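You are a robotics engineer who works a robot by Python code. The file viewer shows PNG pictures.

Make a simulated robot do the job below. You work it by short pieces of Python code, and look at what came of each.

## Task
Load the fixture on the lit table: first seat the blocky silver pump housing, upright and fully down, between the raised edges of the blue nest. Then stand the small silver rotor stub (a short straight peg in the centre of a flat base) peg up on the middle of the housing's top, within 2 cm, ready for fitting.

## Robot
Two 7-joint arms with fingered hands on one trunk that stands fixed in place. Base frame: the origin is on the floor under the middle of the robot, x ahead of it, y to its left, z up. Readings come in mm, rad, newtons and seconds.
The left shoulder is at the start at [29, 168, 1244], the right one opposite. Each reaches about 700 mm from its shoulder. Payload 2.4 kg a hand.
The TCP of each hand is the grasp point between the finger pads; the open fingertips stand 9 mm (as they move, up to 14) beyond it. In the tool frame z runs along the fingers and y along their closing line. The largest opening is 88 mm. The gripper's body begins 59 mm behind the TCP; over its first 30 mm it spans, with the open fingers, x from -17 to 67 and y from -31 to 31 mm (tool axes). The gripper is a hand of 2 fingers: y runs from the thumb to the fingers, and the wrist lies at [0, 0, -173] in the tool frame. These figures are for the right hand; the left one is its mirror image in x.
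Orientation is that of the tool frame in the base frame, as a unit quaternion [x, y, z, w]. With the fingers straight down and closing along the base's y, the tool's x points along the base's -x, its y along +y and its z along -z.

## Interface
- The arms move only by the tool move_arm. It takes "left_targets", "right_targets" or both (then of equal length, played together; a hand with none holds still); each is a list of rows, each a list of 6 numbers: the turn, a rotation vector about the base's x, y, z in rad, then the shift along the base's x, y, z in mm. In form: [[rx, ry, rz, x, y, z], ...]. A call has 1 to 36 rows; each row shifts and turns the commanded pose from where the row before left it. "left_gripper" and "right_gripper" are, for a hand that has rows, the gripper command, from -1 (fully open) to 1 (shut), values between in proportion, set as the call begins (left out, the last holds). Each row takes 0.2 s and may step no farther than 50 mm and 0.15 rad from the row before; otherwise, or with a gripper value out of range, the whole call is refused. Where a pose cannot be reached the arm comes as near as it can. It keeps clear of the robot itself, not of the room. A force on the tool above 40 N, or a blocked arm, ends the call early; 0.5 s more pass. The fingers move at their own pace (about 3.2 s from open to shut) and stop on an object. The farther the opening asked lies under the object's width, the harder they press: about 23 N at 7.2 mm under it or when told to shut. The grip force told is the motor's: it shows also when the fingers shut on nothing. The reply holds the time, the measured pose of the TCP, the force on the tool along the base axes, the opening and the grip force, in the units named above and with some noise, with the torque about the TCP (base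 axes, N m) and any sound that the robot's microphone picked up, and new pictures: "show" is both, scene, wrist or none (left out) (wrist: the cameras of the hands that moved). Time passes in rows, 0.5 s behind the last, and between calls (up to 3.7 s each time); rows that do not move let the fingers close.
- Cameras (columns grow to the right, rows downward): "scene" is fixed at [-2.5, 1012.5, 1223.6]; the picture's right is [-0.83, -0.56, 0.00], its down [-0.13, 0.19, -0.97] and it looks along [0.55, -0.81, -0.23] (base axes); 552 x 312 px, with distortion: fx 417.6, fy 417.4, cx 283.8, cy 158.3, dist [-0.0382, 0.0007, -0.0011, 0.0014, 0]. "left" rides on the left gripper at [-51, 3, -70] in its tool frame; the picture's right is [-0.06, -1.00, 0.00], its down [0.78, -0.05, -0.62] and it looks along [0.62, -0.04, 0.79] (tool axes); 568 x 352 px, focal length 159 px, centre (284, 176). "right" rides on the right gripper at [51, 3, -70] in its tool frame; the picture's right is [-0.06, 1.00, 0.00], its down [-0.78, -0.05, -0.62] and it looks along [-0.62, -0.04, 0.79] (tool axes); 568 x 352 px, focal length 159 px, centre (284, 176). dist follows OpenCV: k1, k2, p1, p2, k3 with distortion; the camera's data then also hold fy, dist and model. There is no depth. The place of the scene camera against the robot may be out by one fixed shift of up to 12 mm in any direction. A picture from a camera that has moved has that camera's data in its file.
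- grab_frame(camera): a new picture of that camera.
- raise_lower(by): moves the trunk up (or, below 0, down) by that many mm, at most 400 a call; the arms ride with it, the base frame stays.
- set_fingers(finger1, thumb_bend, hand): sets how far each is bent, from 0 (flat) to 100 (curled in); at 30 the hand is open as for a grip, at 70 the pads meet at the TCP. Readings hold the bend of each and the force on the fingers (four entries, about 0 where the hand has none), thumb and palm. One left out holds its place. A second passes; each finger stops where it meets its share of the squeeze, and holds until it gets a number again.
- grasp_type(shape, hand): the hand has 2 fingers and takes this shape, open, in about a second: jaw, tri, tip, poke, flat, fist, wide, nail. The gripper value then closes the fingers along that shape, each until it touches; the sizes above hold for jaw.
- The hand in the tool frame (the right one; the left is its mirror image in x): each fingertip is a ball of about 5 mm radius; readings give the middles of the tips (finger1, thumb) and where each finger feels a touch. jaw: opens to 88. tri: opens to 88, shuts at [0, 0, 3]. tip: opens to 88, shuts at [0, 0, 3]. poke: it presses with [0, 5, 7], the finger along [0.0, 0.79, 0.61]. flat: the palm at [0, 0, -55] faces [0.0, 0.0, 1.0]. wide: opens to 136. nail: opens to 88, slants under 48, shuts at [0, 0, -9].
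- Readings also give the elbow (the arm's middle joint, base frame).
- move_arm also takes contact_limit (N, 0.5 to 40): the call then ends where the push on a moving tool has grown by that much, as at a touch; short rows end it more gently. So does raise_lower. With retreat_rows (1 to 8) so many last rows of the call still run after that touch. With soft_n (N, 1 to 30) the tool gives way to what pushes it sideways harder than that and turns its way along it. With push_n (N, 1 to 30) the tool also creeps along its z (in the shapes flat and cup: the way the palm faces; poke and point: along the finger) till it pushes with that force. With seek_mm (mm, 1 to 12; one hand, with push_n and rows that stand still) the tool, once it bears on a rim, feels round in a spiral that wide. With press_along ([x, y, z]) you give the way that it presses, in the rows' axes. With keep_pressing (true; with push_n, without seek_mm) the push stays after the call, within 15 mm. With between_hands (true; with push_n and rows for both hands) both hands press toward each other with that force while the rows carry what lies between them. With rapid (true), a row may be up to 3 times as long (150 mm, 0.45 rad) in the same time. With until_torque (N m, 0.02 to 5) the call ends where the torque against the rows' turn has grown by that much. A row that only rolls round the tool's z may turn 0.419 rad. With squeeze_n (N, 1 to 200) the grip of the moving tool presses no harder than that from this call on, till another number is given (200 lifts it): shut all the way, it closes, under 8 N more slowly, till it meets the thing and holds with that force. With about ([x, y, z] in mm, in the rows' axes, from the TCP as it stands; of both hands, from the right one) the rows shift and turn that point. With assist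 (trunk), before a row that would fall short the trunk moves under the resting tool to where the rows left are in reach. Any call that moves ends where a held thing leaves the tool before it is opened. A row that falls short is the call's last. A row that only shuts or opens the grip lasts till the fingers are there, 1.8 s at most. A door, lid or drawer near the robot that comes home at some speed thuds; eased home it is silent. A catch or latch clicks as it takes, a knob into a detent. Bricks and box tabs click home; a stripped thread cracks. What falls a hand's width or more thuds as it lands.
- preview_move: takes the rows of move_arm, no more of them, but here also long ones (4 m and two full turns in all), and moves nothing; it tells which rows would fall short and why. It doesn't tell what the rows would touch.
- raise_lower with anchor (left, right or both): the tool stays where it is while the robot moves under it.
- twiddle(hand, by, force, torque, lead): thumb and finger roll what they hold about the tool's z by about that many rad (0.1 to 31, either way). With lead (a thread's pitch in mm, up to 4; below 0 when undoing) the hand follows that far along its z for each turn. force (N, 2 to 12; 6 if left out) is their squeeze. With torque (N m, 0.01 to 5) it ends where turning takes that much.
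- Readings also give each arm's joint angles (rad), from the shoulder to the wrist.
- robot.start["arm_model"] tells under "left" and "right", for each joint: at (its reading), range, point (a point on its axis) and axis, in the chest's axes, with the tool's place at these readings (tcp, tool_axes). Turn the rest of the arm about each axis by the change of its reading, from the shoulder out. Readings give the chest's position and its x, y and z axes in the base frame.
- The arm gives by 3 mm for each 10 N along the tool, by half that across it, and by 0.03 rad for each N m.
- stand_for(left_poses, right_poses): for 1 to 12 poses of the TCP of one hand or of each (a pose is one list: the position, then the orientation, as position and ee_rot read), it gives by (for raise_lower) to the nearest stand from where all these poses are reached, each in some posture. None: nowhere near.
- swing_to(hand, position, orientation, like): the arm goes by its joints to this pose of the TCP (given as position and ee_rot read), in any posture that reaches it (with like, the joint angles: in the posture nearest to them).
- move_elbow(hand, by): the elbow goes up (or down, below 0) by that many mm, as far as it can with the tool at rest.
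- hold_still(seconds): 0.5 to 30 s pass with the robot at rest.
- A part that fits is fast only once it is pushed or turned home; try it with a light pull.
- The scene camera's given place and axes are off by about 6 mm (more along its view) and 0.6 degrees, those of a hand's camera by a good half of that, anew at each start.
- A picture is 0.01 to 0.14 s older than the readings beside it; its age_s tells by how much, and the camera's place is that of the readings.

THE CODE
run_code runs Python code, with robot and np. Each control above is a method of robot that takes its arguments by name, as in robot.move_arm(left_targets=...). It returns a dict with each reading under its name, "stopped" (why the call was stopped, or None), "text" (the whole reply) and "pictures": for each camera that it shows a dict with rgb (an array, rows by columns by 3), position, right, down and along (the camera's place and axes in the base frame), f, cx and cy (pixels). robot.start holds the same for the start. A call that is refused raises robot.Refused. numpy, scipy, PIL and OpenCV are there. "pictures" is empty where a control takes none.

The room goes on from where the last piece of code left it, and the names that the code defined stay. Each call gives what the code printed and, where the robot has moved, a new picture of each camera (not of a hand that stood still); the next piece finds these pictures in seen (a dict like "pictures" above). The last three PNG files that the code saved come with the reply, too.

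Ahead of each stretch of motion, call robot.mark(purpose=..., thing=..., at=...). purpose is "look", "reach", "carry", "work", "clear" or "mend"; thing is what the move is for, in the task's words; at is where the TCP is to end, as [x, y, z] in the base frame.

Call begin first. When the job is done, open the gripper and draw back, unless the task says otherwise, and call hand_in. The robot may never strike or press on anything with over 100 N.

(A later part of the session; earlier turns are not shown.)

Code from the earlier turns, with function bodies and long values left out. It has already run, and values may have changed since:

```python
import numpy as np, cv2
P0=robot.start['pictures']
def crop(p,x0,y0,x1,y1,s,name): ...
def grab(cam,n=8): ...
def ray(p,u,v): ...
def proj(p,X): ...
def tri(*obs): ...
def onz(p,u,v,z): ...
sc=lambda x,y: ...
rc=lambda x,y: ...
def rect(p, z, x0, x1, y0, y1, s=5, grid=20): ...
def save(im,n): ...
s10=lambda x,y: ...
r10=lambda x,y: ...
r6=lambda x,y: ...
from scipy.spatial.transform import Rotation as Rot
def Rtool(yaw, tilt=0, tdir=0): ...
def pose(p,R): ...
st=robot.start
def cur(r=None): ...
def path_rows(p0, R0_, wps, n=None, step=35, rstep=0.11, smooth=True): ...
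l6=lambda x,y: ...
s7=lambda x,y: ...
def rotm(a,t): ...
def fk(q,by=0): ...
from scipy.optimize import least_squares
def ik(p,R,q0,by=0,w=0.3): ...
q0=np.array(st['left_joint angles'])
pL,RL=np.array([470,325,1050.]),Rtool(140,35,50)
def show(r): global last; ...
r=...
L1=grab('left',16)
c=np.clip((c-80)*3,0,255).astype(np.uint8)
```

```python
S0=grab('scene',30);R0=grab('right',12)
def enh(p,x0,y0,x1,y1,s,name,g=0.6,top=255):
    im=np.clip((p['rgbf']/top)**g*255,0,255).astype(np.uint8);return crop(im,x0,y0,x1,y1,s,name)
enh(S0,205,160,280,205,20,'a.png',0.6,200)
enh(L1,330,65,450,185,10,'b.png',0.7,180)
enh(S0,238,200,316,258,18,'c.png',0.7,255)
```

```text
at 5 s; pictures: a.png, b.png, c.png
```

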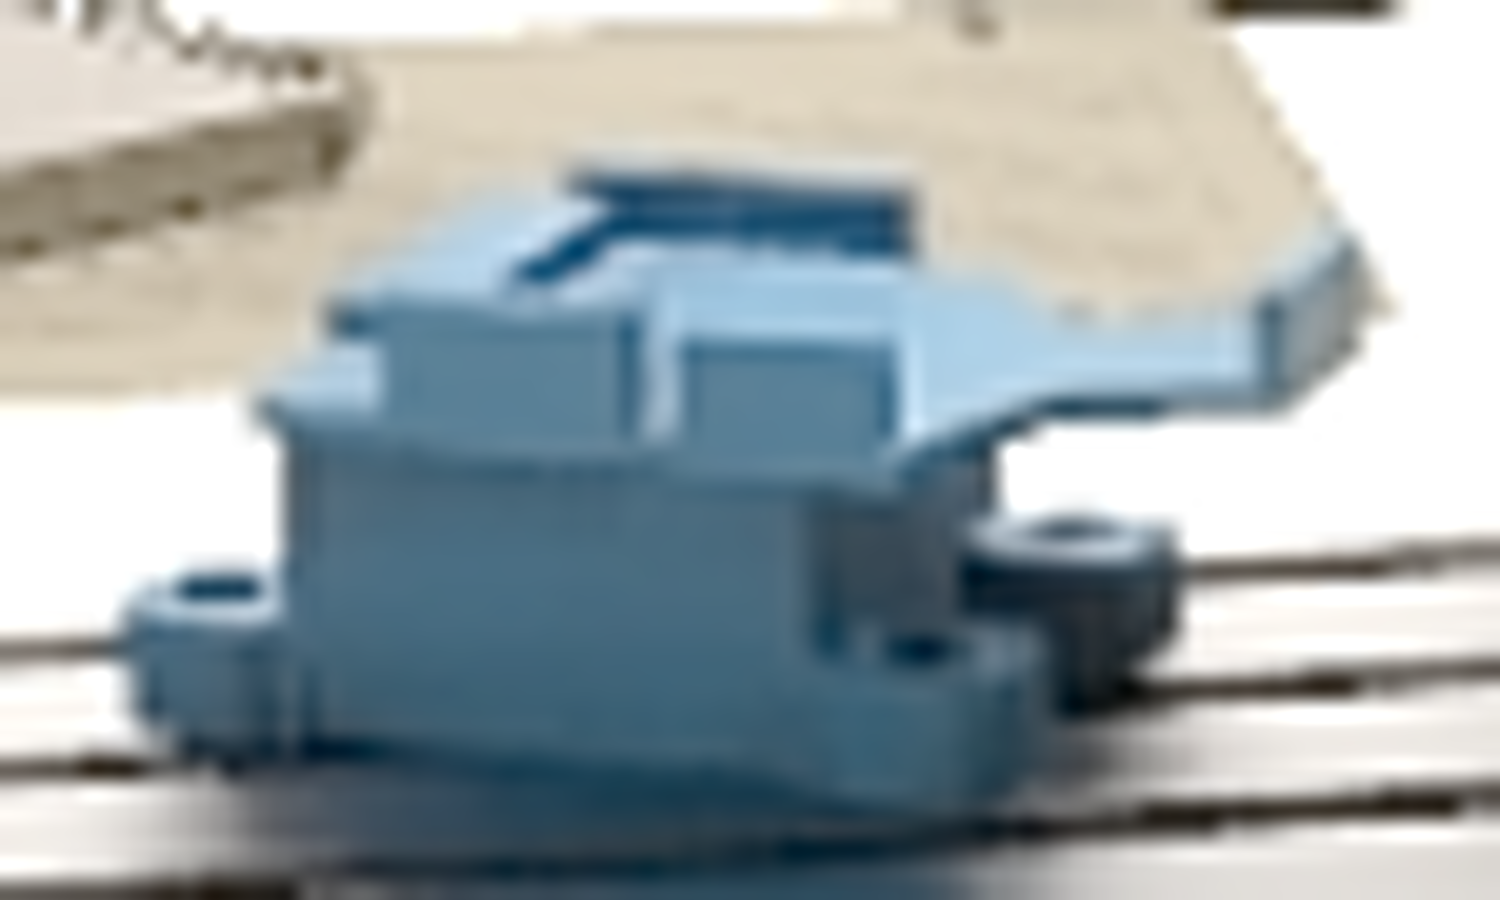

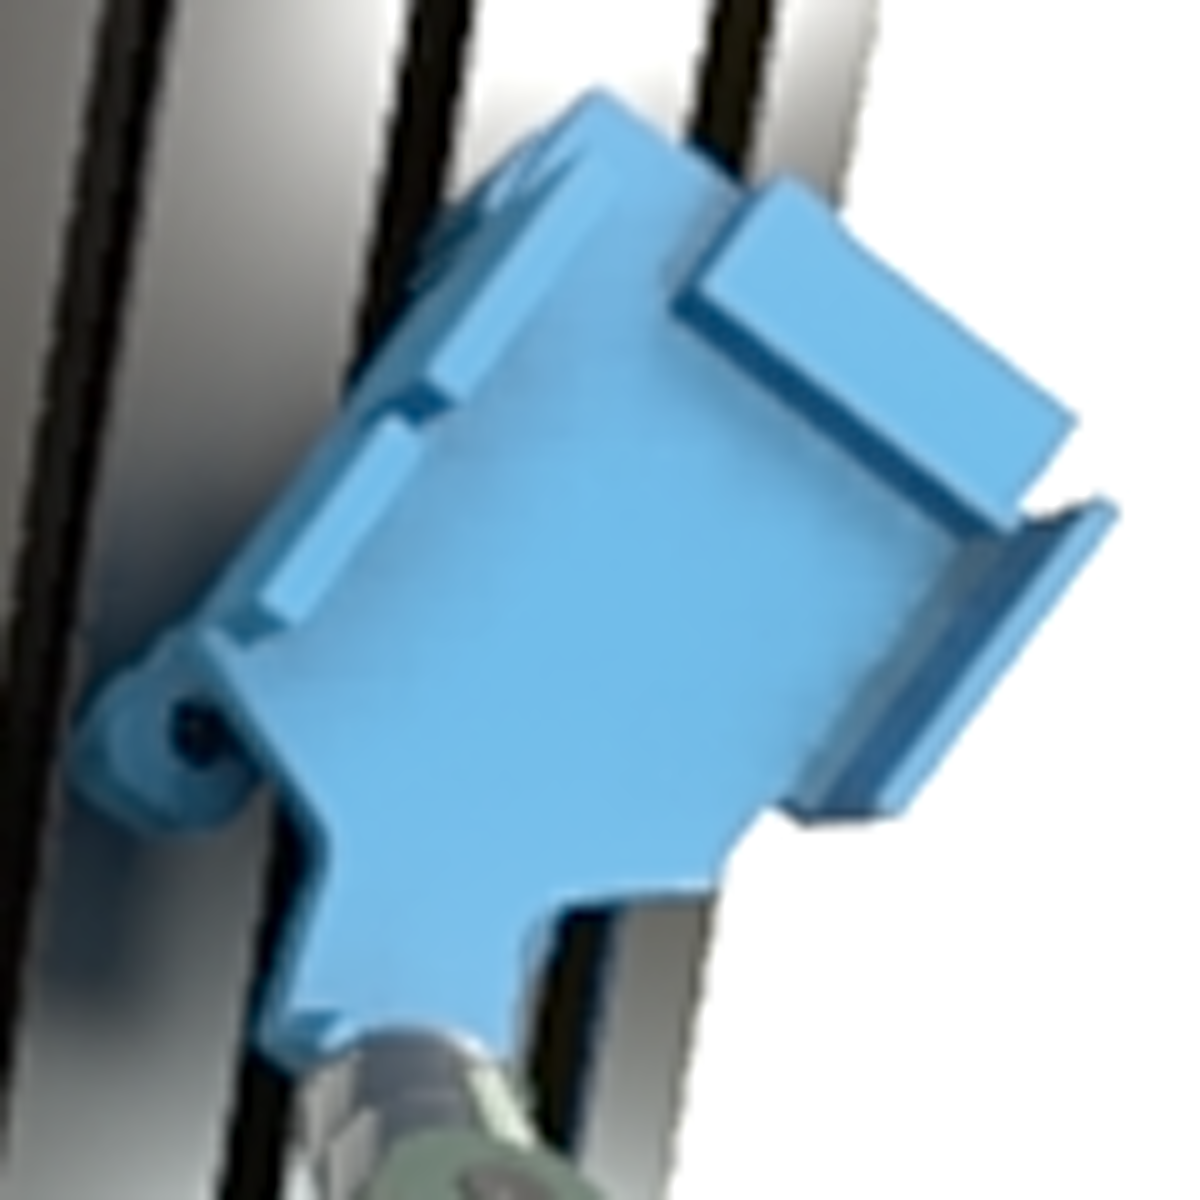

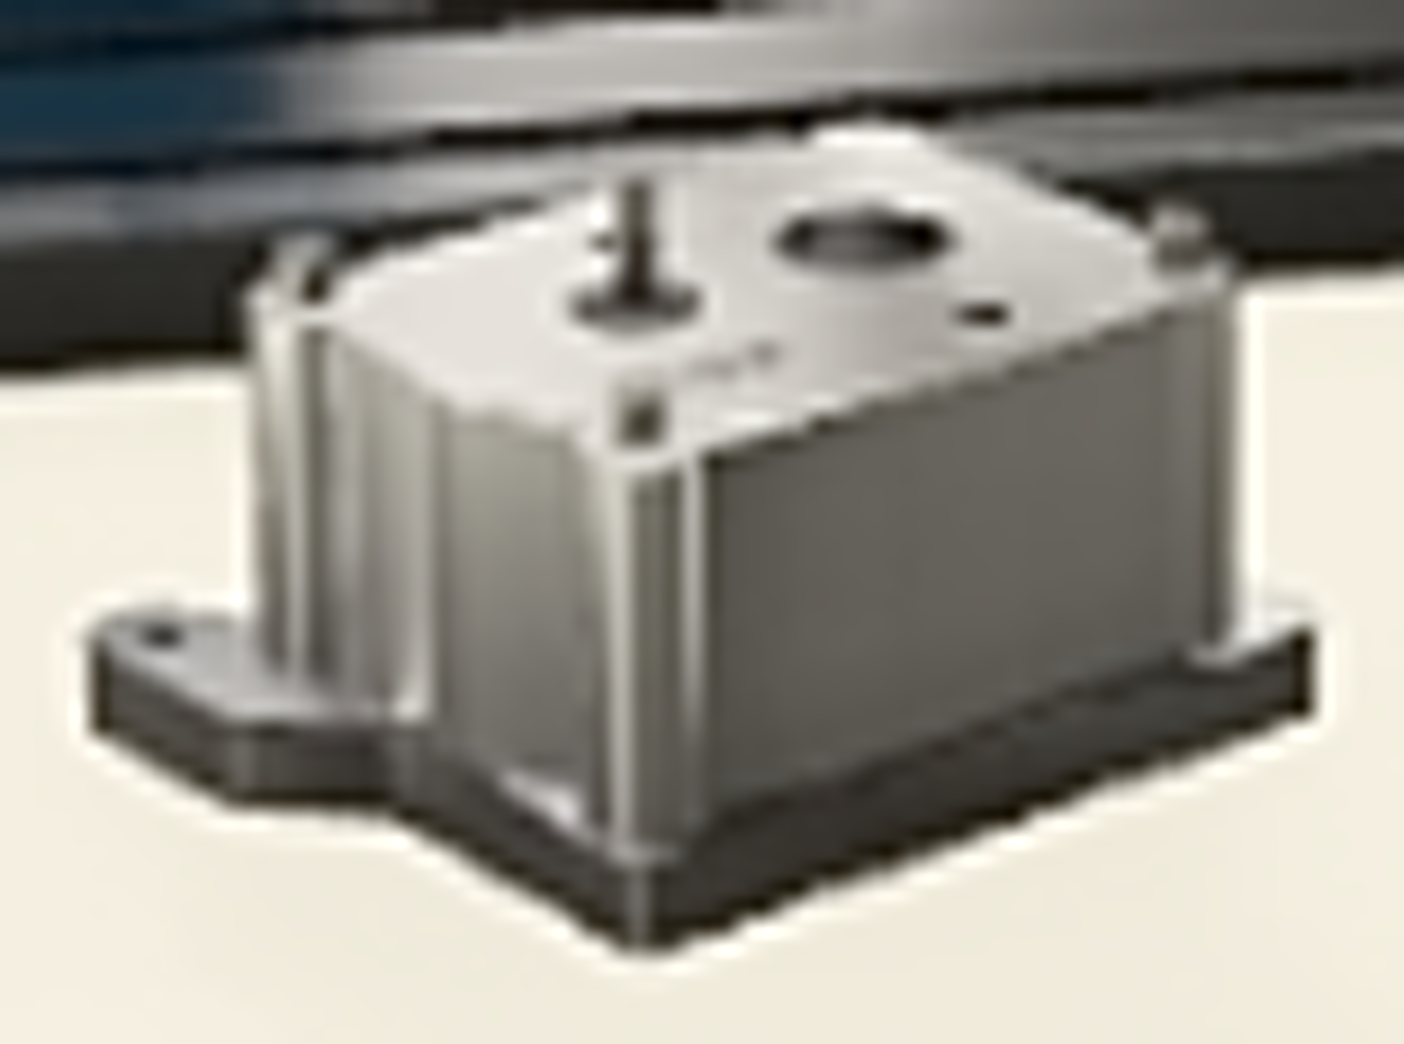

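```python
V=dict(S=S0,R=R0,L1=L1)
def cv(name,x0,y0,s): return lambda x,y,w=1:(name,x0+(x+.5)/s-.5,y0+(y+.5)/s-.5,w)
Lh=cv('L1',150,85,10);Sh=cv('S',238,200,18);Rh=cv('R',430,55,10);Ln=cv('L1',330,65,10);Sn=cv('S',205,160,20);Rn=cv('R',370,150,16)
OB=dict(
big=[Lh(533,642),Sh(864,240),Rh(552,467)],
pinh=[Lh(439,415),Sh(635,308),Rh(675,503)],
h1=[Lh(342,679),Sh(982,314),Rh(693,336)],
h2=[Lh(600,445),Sh(612,241,.5),Rh(544,577)],
lug=[Lh(755,181),Sh(160,635),Rh(429,668)],
pintop=[Lh(385,385,.5),Sh(636,180),Rh(745,525,.5)],
c0=[Lh(945,803,.5),Rh(85,518,.5)],
c1=[Sh(1315,712,.5),Rh(347,183,.5)],
Ffl=[Ln(600,85),Sn(255,400)],
Fnl=[Ln(203,628),Sn(890,468),Rn(555,365,.3)],
Bno=[Ln(262,598),Sn(880,348)],
Bfo=[Ln(393,413),Sn(680,340)],
Ano=[Ln(428,375),Sn(622,318)],
Afo=[Ln(592,150),Sn(383,308)],
Dni=[Ln(878,800),Sn(900,198)],
Dfi=[Ln(1100,495),Sn(570,178)],
Eol=[Ln(783,172),Sn(330,305)],
Eir=[Ln(1010,530),Sn(620,200,.5)],
ear=[Ln(200,730),Sn(925,650)],
)
def adj(p,*ds):
    q=dict(p);M=np.stack([p['right'],p['down'],p['along']],1);pos=np.array(p['position'],float)
    for d in ds:
        pos=pos+M@d[:3];M=M@Rot.from_rotvec(np.radians(d[3:])).as_matrix()
    q['position']=pos;q['right'],q['down'],q['along']=M.T;return q
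def BA(V,OB,levels=(),fixed={},verbose=True):
    names=list(OB);vs=list(V)
    X0=np.array([fixed[n] if n in fixed else tri(*[(V[o[0]],o[1],o[2]) for o in OB[n]])[0] for n in names])
    def unpack(x):
        m=x[:6];D=x[6:6+6*len(vs)].reshape(-1,6);X=x[6+6*len(vs):].reshape(-1,3)
        return m,D,dict(zip(names,X)),{v:(adj(V[v],m,D[i]) if v[0]=='L' else adj(V[v],D[i])) for i,v in enumerate(vs)}
    def f(x):
        m,D,X,C=unpack(x);res=[m/np.array([2,2,2,.3,.3,.3])]
        for i,v in enumerate(vs): res.append(D[i]/np.array({'S':[7,7,8,.5,.5,.5],'R':[2,2,2,.35,.35,.35],'L':[.4,.4,.4,.12,.12,.12]}[v[0]]))
        for lv in levels:
            z=np.array([X[n][2] for n in lv]);res.append((z-z.mean())/.15)
        for n in fixed: res.append((X[n]-fixed[n])/1.0)
        for n in names:
            for v,u,w_,wt in OB[n]: res.append((proj(C[v],X[n])[0]-[u,w_])*wt/.35)
        return np.concatenate(res)
    r=least_squares(f,np.r_[np.zeros(6+6*len(vs)),X0.ravel()],loss='soft_l1',f_scale=2)
    m,D,X,C=unpack(r.x)
    if verbose:
        print('mount',m.round(2))
        for v,d in zip(vs,D): print(v,d.round(2))
        for n in names: print(n,X[n].round(1),[round(float(np.linalg.norm(proj(C[v],X[n])[0]-[u,w_])),2) for v,u,w_,wt in OB[n]])
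    return m,X,C
LV=[('big','pinh','h1','h2'),('Ffl','Fnl'),('Bno','Bfo'),('Ano','Afo'),('Dni','Dfi'),('Eol','Eir'),('c0','c1')]
m,X,C=BA(V,OB,LV)
enh(S0,255,80,335,150,14,'a.png',0.7,255)
crop(P0['scene'],330,0,420,110,10,'b.png')
```

```text
mount [ 0.75  0.34 -1.25  0.06 -0.13  0.12]
S [ 3.12  5.78 -4.22 -0.45 -0.09  0.01]
R [ 0.48 -0.57  0.68  0.03 -0.19 -0.23]
L1 [ 0.03  0.01 -0.05  0.01 -0.02  0.02]
big [406.3 402.  933.3] [0.02, 0.11, 0.1]
pinh [414.7 430.7 933.3] [0.11, 0.12, 0.11]
h1 [384.6 412.5 933.3] [0.1, 0.08, 0.13]
h2 [428.2 415.9 933.3] [0.12, 0.24, 0.24]
lug [462.4 450.4 892.5] [0.22, 0.15, 0.24]
pintop [415.3 430.1 946.9] [0.21, 0.05, 0.2]
c0 [426.4 362.  882.7] [0.13, 0.15]
c1 [363.  380.6 882.7] [0.09, 0.06]
Ffl [642.7 335.9 942.8] [0.14, 0.32]
Fnl [566.4 312.6 942.8] [0.08, 0.27, 2.28]
Bno [567.4 312.4 955.8] [0.02, 0.14]
Bfo [591.3 320.1 955.8] [0.15, 0.45]
Ano [597.1 321.3 956. ] [0.14, 0.5]
Afo [626.3 330.2 956. ] [0.03, 0.18]
Dni [615.9 248.3 951.4] [0.05, 0.23]
Dfi [657.5 261.7 951.4] [0.04, 0.13]
Eol [649.4 314.7 949. ] [0.04, 0.2]
Eir [648.6 264.  949. ] [0.04, 0.52]
ear [571.6 299.6 915.9] [0.11, 0.19]
at 5 s; pictures: a.png, b.png
```

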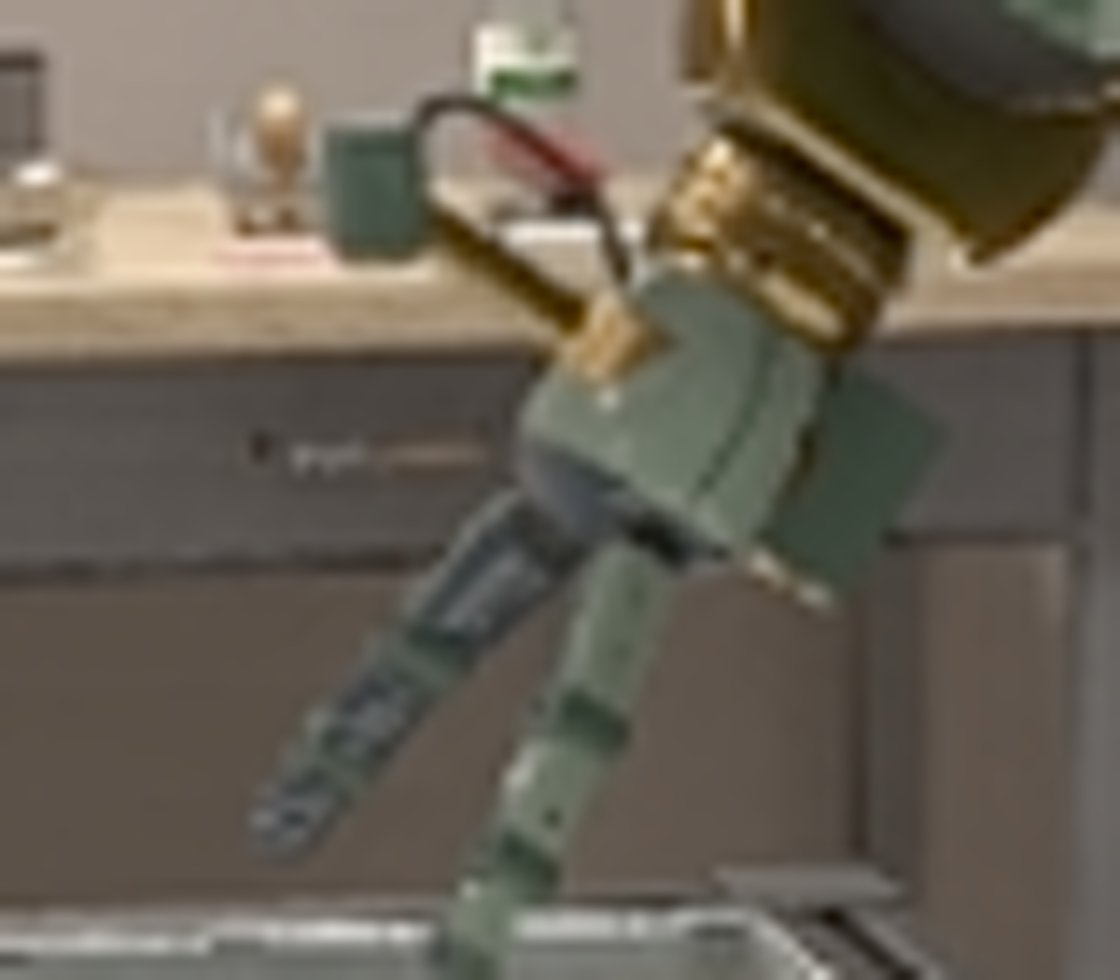

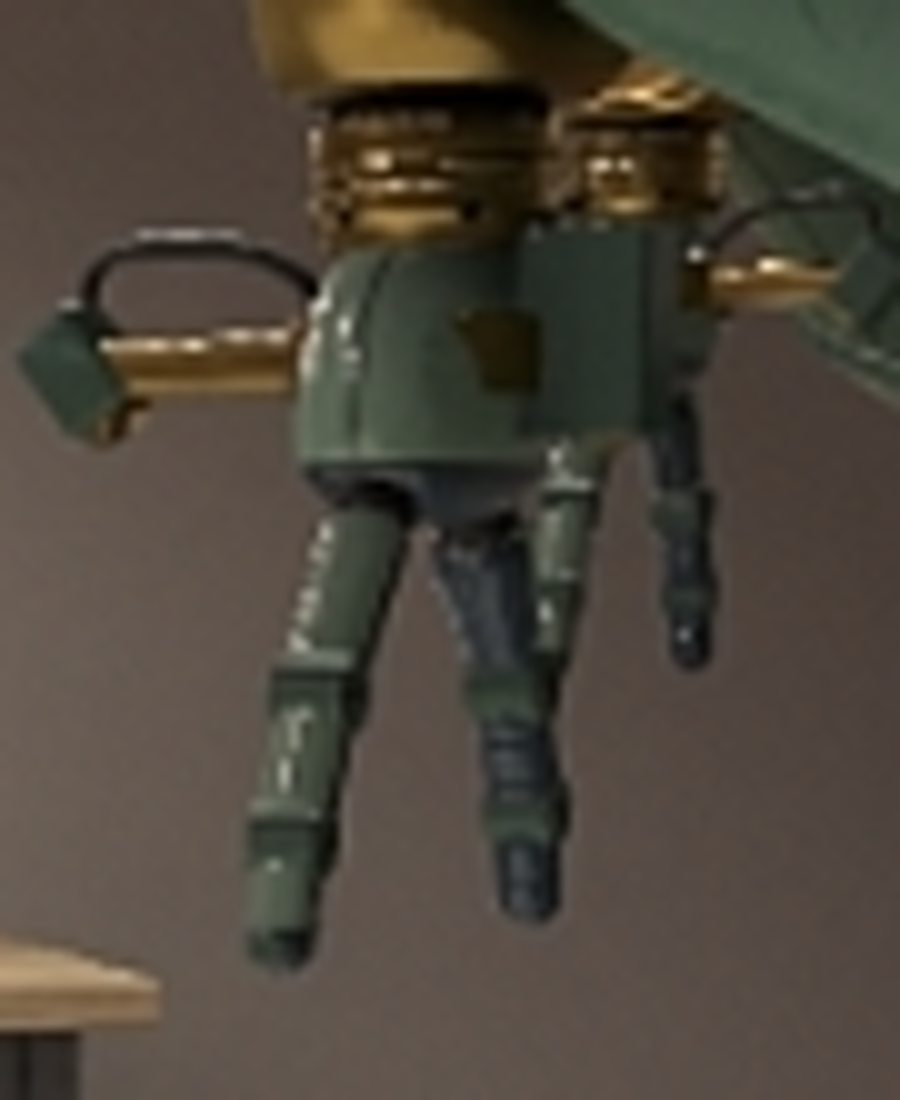

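```python
Sa=cv('S',255,80,14);Sb=cv('S',330,0,10)
def tipw(r,h,i): return np.array(r[h+'_position'])+Rot.from_quat(r[h+'_ee_rot']).apply(r[h+'_fingertips'][i])
FX=dict(t0=tipw(st,'left',0),t1=tipw(st,'left',1),t2=tipw(st,'right',1),t3=tipw(last,'left',1))
OB.update(t0=[Sb(281,943,.7)],t1=[Sb(530,897,.7)],t2=[Sb(690,649,.7)],t3=[Sa(285,828,.7)])
OB['Fnl']=OB['Fnl'][:2]
m,X,C=BA(V,OB,LV,FX)
def oz(o,z): return onz(C[o[0]],o[1],o[2],z)
def frame(o,yaw):
    a=np.radians(yaw);U=np.array([[np.cos(a),np.sin(a),0],[-np.sin(a),np.cos(a),0],[0,0,1]]);o=np.array(o,float)
    return (lambda P:((np.array(P)-o)@U.T).round(1)),(lambda Q:np.array(Q,float)@U+o)
yawof=lambda a,b:np.degrees(np.arctan2(*(np.array(b)-a)[[1,0]]))
ny=yawof(X['Fnl'],X['Ffl']);print('nest yaw',ny,yawof(X['Dni'],X['Dfi']),yawof(X['Bno'],X['Afo']))
zf=X['Ffl'][2]
toN,frN=frame(X['Ffl'],ny)
for n in 'Fnl Bno Bfo Ano Afo Dni Dfi Eol Eir'.split(): print(n,toN(X[n]))
for n,o,z in (('Bni',Ln(297,625),X['Bno'][2]),('Bfi',Ln(425,438),X['Bno'][2]),('Ani',Ln(457,402),X['Ano'][2]),('Eil top',Ln(698,283),X['Eol'][2]),('Eil bot',Ln(670,312),zf),('Eor',Ln(1083,418),X['Eol'][2]),('Dbot n',Ln(810,825),zf),('Dshade n',Ln(772,800),zf),('Dshade f',Ln(955,543),zf),('Dno',Ln(903,815),X['Dni'][2]),('Fr1',Ln(715,885),zf),('Cil bot',Ln(292,1012),zf),('Col',Ln(268,1045),zf)):
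    print(n,toN(oz(o,z)))
for z in (zf+8,zf+10,zf+12):
    print('C',z-zf,toN(oz(Sn(1258,305),z)),toN(oz(Sn(1285,305),z)),toN(oz(Sn(1355,235),z)),toN(oz(Ln(340,1013),z)))
hy=yawof(X['c0'],X['c1'])-90;print('housing yaw',hy,yawof(X['big'],X['pinh']))
zt=X['c1'][2];zh=X['big'][2]
toH,frH=frame(X['c1'],hy)
for n in 'c0 big pinh h1 h2 lug pintop'.split(): print(n,toH(X[n]))
for n,o,z in (('c2',Sh(645,960),zt),('c3',Sh(395,812),zt),('c4',Sh(235,805),zt),('c5',Sh(90,730),zt),('lug root',Lh(750,290),zt),('lugtip',Lh(828,212),zt),('topL1',Lh(175,440),zh),('topL2',Lh(338,830),zh),('topR1',Lh(620,250),zh),('topR2',Lh(770,620),zh),('topF',Lh(390,190),zh),('topB',Lh(680,790),zh)):
    print(n,toH(oz(o,z)))
```

```text
mount [ 0.54 -1.08 -0.6   0.16 -0.1   0.14]
S [ 2.64  5.6  -3.6  -0.52 -0.13  0.38]
R [ 0.11 -0.29  0.66  0.04 -0.19 -0.1 ]
L1 [ 0.02 -0.04 -0.02  0.03 -0.02  0.02]
big [407.5 403.5 932.8] [0.03, 0.1, 0.08]
pinh [415.9 432.1 932.8] [0.11, 0.13, 0.14]
h1 [385.8 414.  932.8] [0.13, 0.05, 0.16]
h2 [429.4 417.3 932.8] [0.16, 0.19, 0.26]
lug [463.7 451.7 892.3] [0.23, 0.21, 0.16]
pintop [416.5 431.4 946.6] [0.22, 0.07, 0.22]
c0 [427.6 363.6 881.8] [0.19, 0.23]
c1 [364.2 382.4 881.9] [0.21, 0.17]
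Ffl [643.1 337.4 943.1] [0.12, 0.28]
Fnl [567.  314.3 943. ] [0.07, 0.41]
Bno [568.1 313.9 955.7] [0.02, 0.1]
Bfo [592.  321.6 955.7] [0.15, 0.46]
Ano [597.6 322.8 956.1] [0.14, 0.48]
Afo [626.8 331.7 956.1] [0.03, 0.14]
Dni [616.4 250.1 951.4] [0.04, 0.16]
Dfi [658.  263.4 951.3] [0.03, 0.09]
Eol [649.8 316.3 949.2] [0.03, 0.16]
Eir [648.9 265.8 949.2] [0.03, 0.48]
ear [572.5 301.3 915.7] [0.11, 0.2]
t0 [ 252.4  439.7 1164.7] [0.07]
t1 [ 252.5  340.9 1164.8] [0.08]
t2 [ 357.7  -35.1 1197.7] [0.26]
t3 [ 508.1  295.  1047. ] [0.34]
nest yaw 16.82913580740639 17.768117505038944 16.865386764469843
Fnl [-79.5   0.   -0. ]
Bno [-78.6  -0.7  12.6]
Bfo [-53.5  -0.3  12.6]
Ano [-47.8  -0.8  13. ]
Afo [-17.3  -0.7  13. ]
Dni [-50.8 -75.8   8.3]
Dfi [ -7.2 -75.1   8.3]
Eol [  0.3 -22.1   6.1]
Eir [-15.2 -70.2   6.1]
Bni [-78.5  -5.8  12.6]
Bfi [-53.3  -4.9  12.6]
Ani [-48.2  -5.3  13. ]
Eil top [-15.6 -21.9   6.1]
Eil bot [-15.4 -23.3   0. ]
Eor [  0.4 -69.1   6.1]
Dbot n [-53.1 -76.    0. ]
Dshade n [-53.6 -70.1   0. ]
Dshade f [-15.5 -69.2   0. ]
Dno [-50.4 -79.4   8.3]
Fr1 [-66.1 -70.9   0. ]
Cil bot [-109.8  -37.4    0. ]
Col [-114.9  -37.4    0. ]
C 8.0 [-107.8  -45.3    8. ] [-110.9  -46.1    8. ] [-108.9  -77.4    8. ] [-109.   -38.8    8. ]
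C 10.0 [-110.2  -38.7   10. ] [-113.2  -39.6   10. ] [-111.2  -70.5   10. ] [-109.6  -38.    10. ]
C 12.0 [-112.6  -32.1   12. ] [-115.6  -33.    12. ] [-113.5  -63.7   12. ] [-110.3  -37.    12. ]
housing yaw 73.51674590373531 73.61633254058053
c0 [ -0.  -66.1  -0. ]
big [ 32.5 -35.5  51. ]
pinh [ 62.4 -35.5  51. ]
h1 [ 36.4 -11.7  50.9]
h2 [ 52.  -52.6  50.9]
lug [ 94.8 -75.7  10.5]
pintop [ 61.9 -36.2  64.7]
c2 [89.2 -0.8  0. ]
c3 [ 88.4 -43.6   0. ]
c4 [100.1 -55.6   0. ]
c5 [101.4 -80.2   0. ]
lug root [ 84.4 -66.9   0. ]
lugtip [ 91.3 -82.6   0. ]
topL1 [70.5 -4.3 50.9]
topL2 [19.3 -4.1 50.9]
topR1 [ 73.2 -63.7  50.9]
topR2 [ 24.9 -64.   50.9]
topF [ 89.4 -40.3  50.9]
topB [  9.1 -45.5  50.9]
at 5 s; pictures: none, as the robot has not moved
```

```python
G=frH([48.5,-34,33]);print(G)
RG=Rtool(hy+90,22,hy+180)
NY=17.0
GN=frN([-66.6,-39.5,33]);RN=Rtool(NY+270,22,NY);print(GN)
print(robot.stand_for(left_poses=[pose(G,RG),pose(GN,RN),pose(GN+[0,0,40],RN)])['text'],robot.stand_for(left_poses=[pose(G,RG)])['text'],robot.stand_for(left_poses=[pose(GN,RN)])['text'])
p,R=cur(last)
rows=path_rows(p,R,[(G+[0,0,140],RG)])
print(len(rows),robot.preview_move(left_targets=rows)['text'])
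up=np.array([0,0,90])
def leg(p,R,p2,R2,n): return path_rows(p,R,[(p2,R2)],n=n,smooth=False)
allr=leg(p,R,G+[0,0,140],RG,6)+leg(G+[0,0,140],RG,G+up,RG,3)+leg(G+up,RG,G+up+[0,0,100],RG,3)+leg(G+up+[0,0,100],RG,GN+up+[0,0,40],RN,12)+leg(GN+up+[0,0,40],RN,GN+up,RN,2)+leg(GN+up,RN,GN+up+[10,2,0],RN,5)
print(len(allr),robot.preview_move(left_targets=allr)['text'])
q=np.array(last['left_joint angles']);print(fk(q)[0],p)
for pp,RR in ((G+[0,0,50],RG),(G,RG),((G+GN)/2+[0,0,70],Rtool(225,22,315)),(GN,RN)):
    q,e=ik(pp,RR,q,-90);print(q.round(2),round(e,2),fk(q,-90)[2][3].round())
```

```text
[410.55206053 419.21215896 914.8526047 ]
[590.79920377 280.27327769 976.08984227]
by: None by: -200.0 by: -200.0
13 every row is in reach
left fingertips at the last pose, as now bent (base frame): [[364.0, 431.0, 1052.0], [459.0, 403.0, 1052.0]]
31 every row is in reach
left fingertips at the last pose, as now bent (base frame): [[616.0, 235.0, 1063.0], [588.0, 330.0, 1063.0]]
[ 465.96123559  323.98677355 1051.07260723] [ 469.2  325.8 1049.8]
[ 1.4   0.98 -1.22  0.68 -1.46  1.81 -0.57] 0.0 [ 200.  377. 1126.]
[ 1.3   0.93 -1.22  0.58 -1.45  1.7  -0.65] 0.0 [ 207.  368. 1105.]
[ 1.45  0.94 -1.15  1.   -1.55  1.48  0.81] 0.0 [ 208.  371. 1135.]
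[ 1.49  0.5  -1.3   0.68 -1.98  1.28  2.05] 0.0 [ 278.  275. 1130.]
at 5 s; pictures: scene
```

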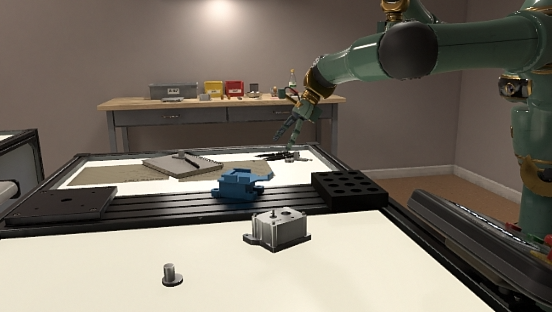

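```python
robot.mark(purpose='reach',thing='pump housing',at=list(map(float,G)))
r=robot.move_arm(left_targets=rows);show(r)
L2=grab('left',8);S2=grab('scene',8);r2=r
if r['stopped'] is None and r['left_elbow'][2]>1180:
    r=robot.raise_lower(by=-90);show(r);print(r['chest position'],r['chest axes'],r['right_position'])
L3=grab('left',12);S3=grab('scene',8);r3=r
crop(L2,0,0,568,352,3,'a.png');crop(L3,0,0,568,352,3,'b.png');crop(S3,0,0,552,312,3,'c.png')
```

```text
None t 8.3
  position [411.5, 419.6, 1055.0]
  ee_rot [-0.585, 0.789, -0.114, -0.151]
  wrist_force [-0.4, -0.2, 0.0]
  ft_torque [0.02, 0.03, 0.0]
  finger_gap 88.1
  grip_force 0.0
  finger forces [0.1, 0.0, 0.1, 0.0, 0.0, 0.0]
  fingertips [[0.3, 48.8, 3.2], [0.0, -49.8, 3.3]]
  joint angles [1.473, 1.019, -1.401, 0.744, -1.333, 1.752, -0.548]
  elbow [195.7, 385.8, 1224.6]
None t 10.7
  position [411.9, 417.8, 964.3]
  ee_rot [-0.586, 0.788, -0.113, -0.152]
  wrist_force [-0.4, -0.1, 0.1]
  ft_torque [-0.02, 0.01, -0.02]
  finger_gap 88.1
  grip_force 0.0
  finger forces [0.0, 0.1, 0.1, 0.0, 0.1, 0.1]
  fingertips [[0.3, 48.8, 3.2], [0.0, -49.8, 3.3]]
  joint angles [1.388, 1.052, -1.175, 0.829, -1.449, 1.801, -0.501]
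  elbow [190.4, 387.2, 1123.0]
[21.4, 2.1, 1154.5] [[0.9972, -0.0001, -0.0746], [0.0, 1.0, -0.0017], [0.0746, 0.0017, 0.9972]] [357.0, 15.1, 1111.3]
at 11 s; pictures: scene, right, left, a.png, b.png, c.png
```

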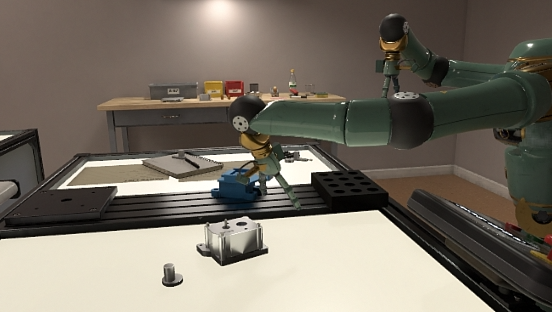

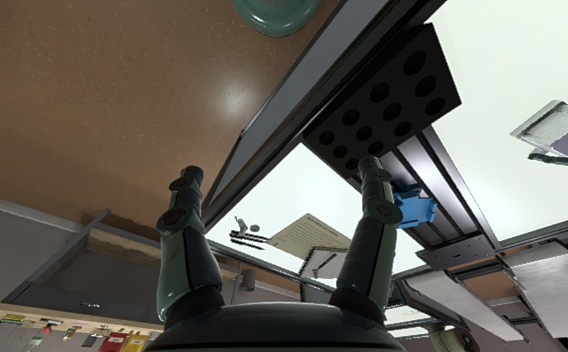

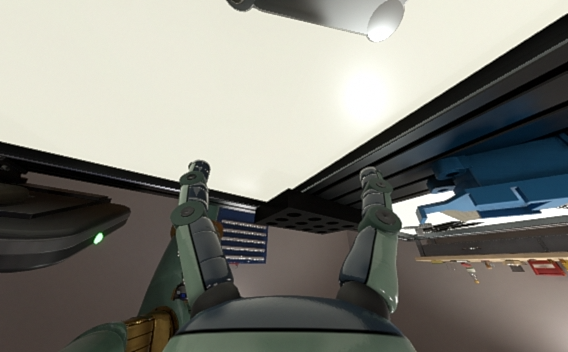

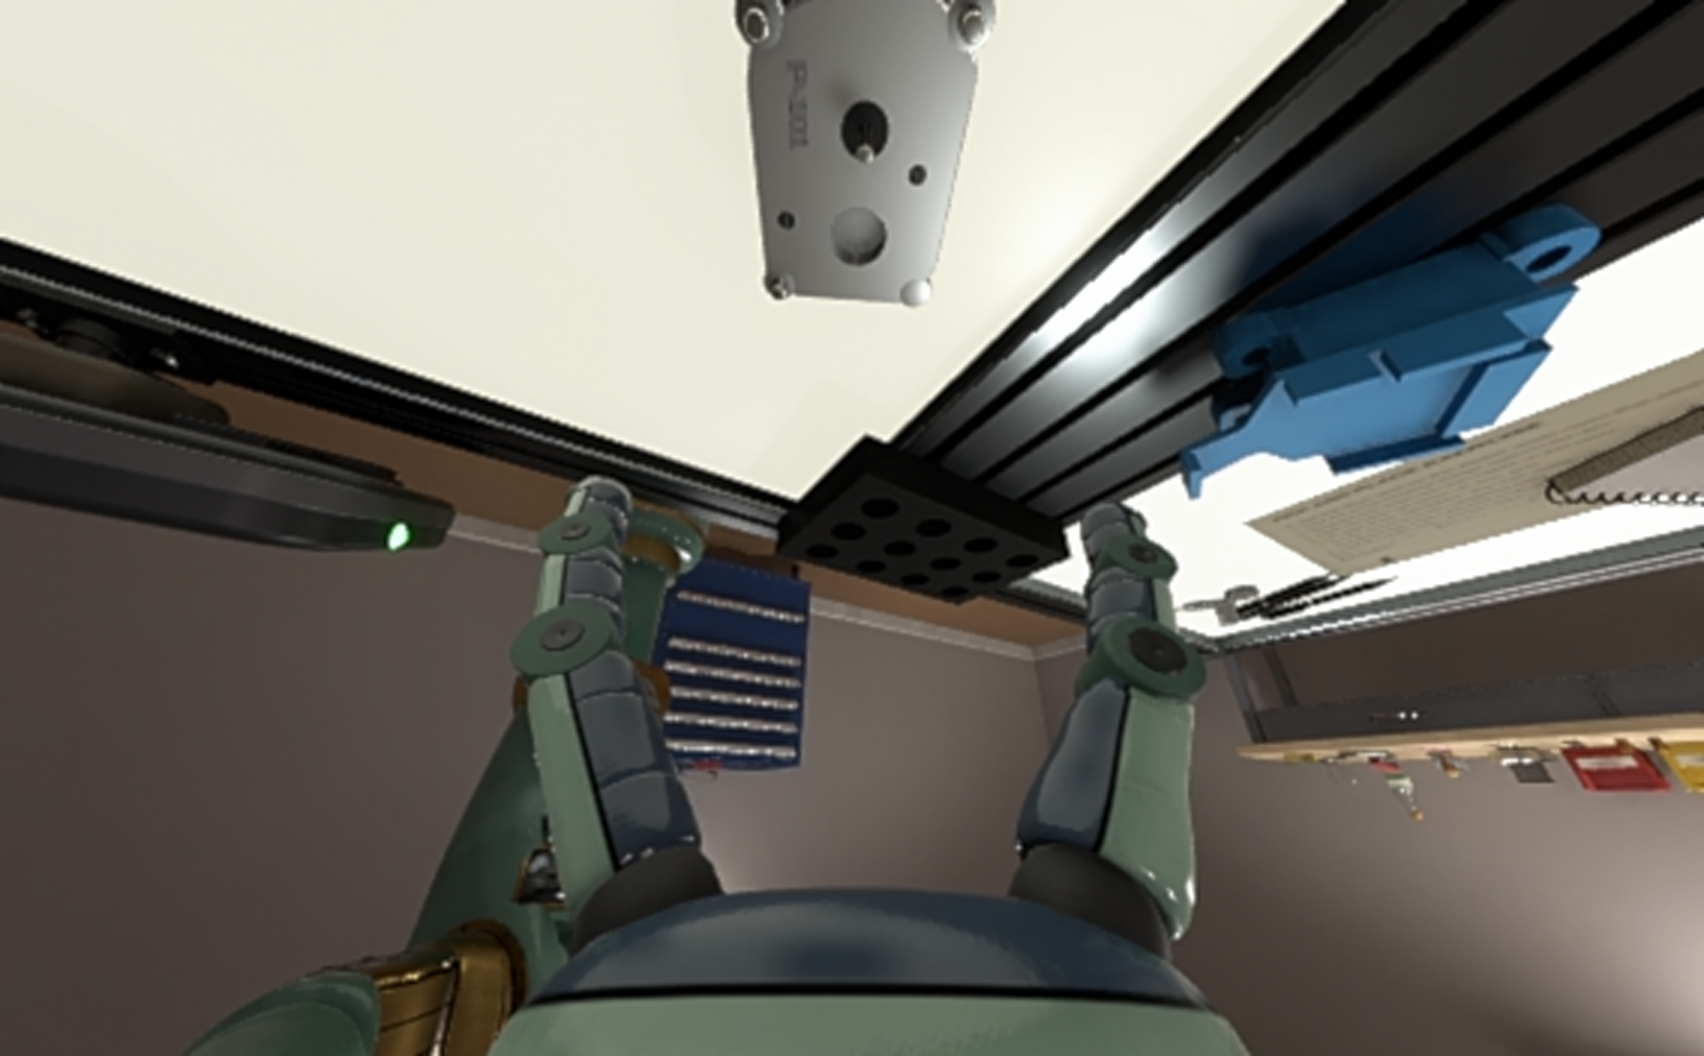

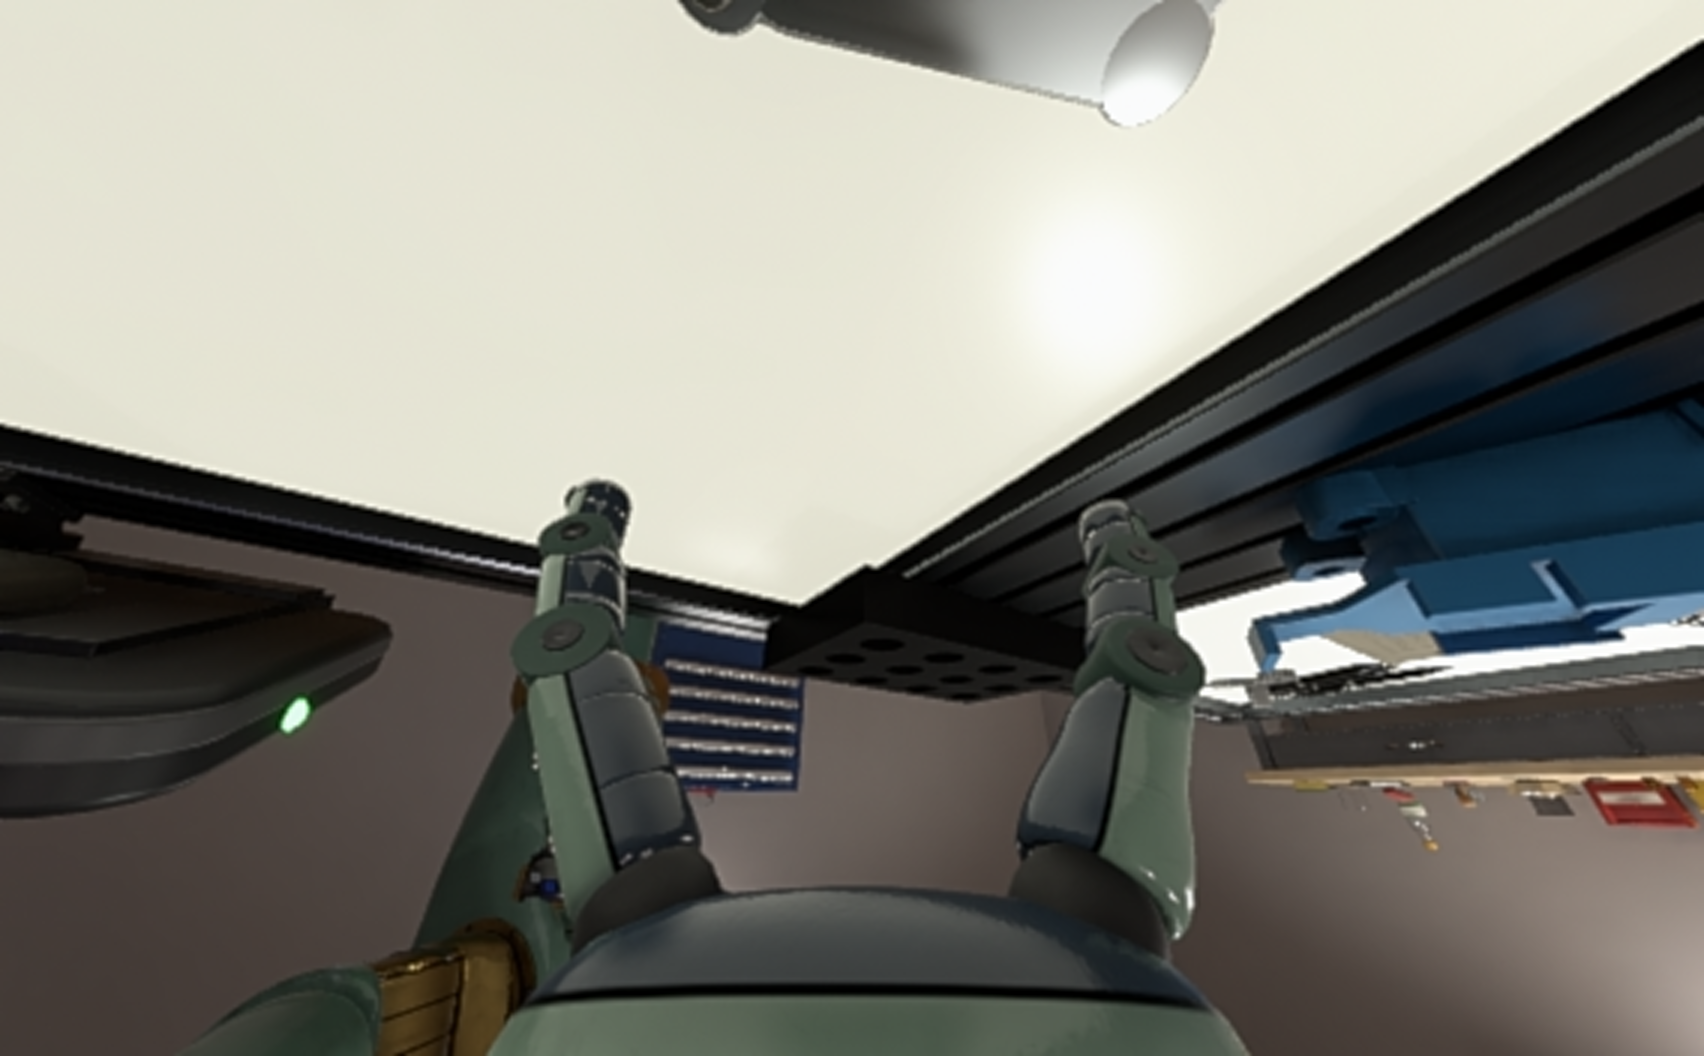

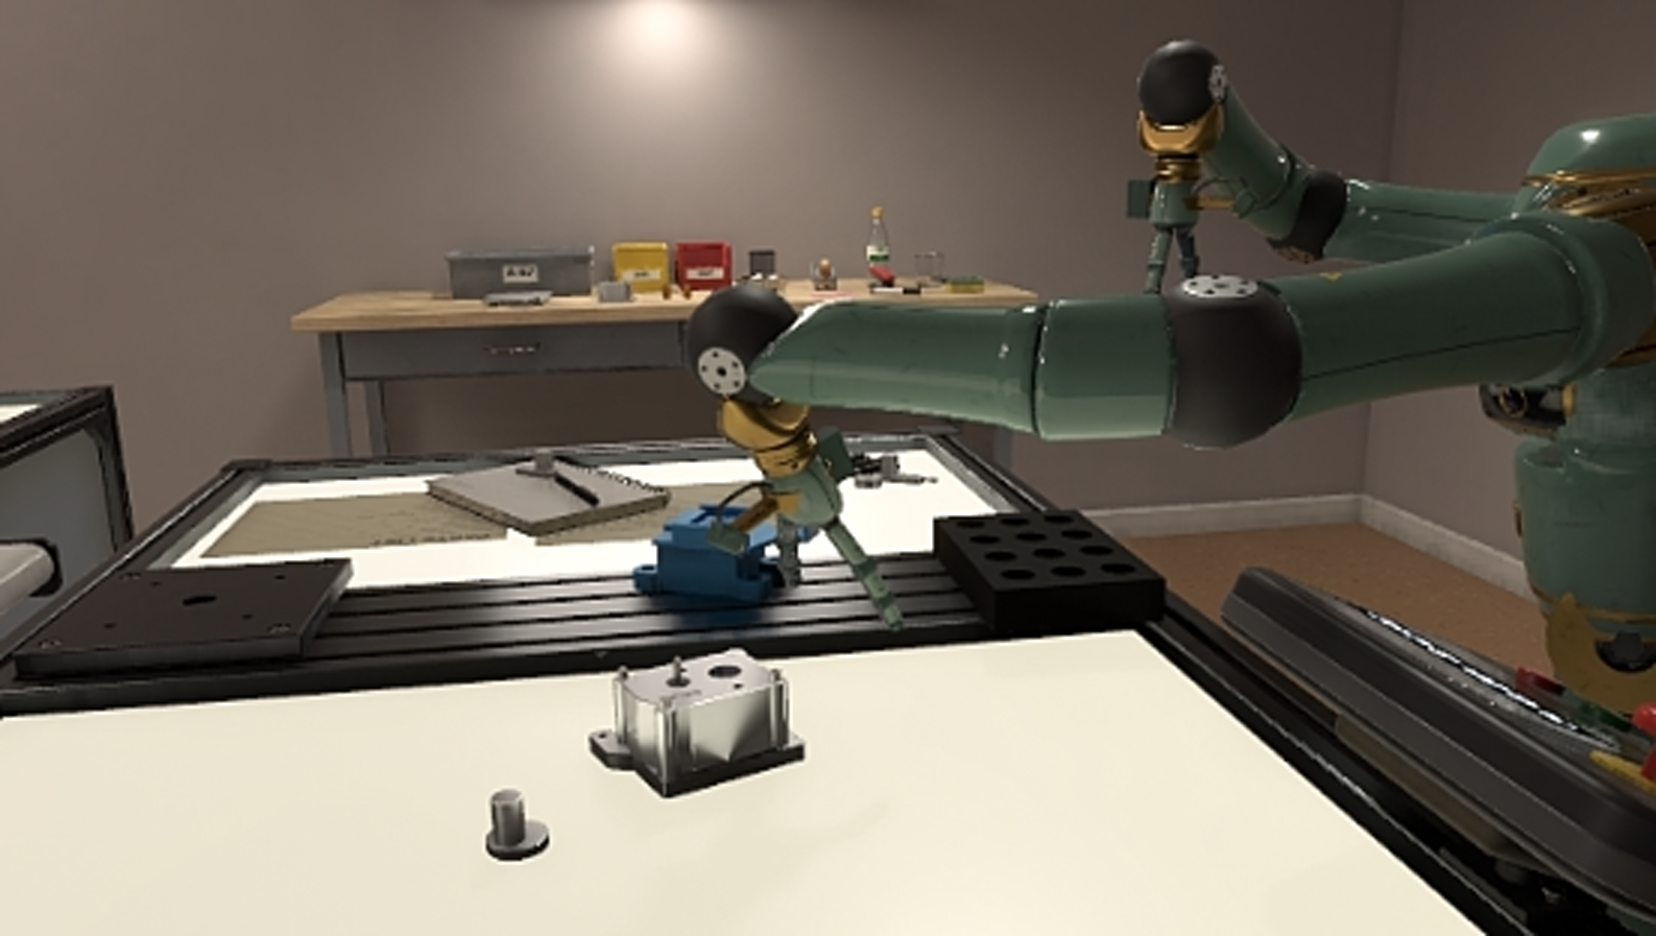

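```python
print(r3['text'][:200]); print([l for l in r3['text'].split('\n') if 'sound' in l.lower() or 'heard' in l.lower()])
S3=grab('scene',20);R3=grab('right',10);L3=grab('left',10)
d=np.abs(S3['rgbf']-S0['rgbf']).max(2);save(cv2.resize(np.clip(d*4,0,255).astype(np.uint8),None,fx=2.5,fy=2.5),'a.png')
enh(S3,192,212,272,272,18,'b.png',0.7,255)
enh(R3,490,85,568,175,12,'c.png',0.9,255)
```

```text
clock: 10.7
left_position: [411.9, 417.8, 964.3]
left_ee_rot: [-0.586, 0.788, -0.113, -0.152]
left_wrist_force: [-0.4, -0.1, 0.1]
left_ft_torque: [-0.02, 0.01, -0.02]
left_finger_gap: 88.1
left_grip_f
[]
at 11 s; pictures: a.png, b.png, c.png
```

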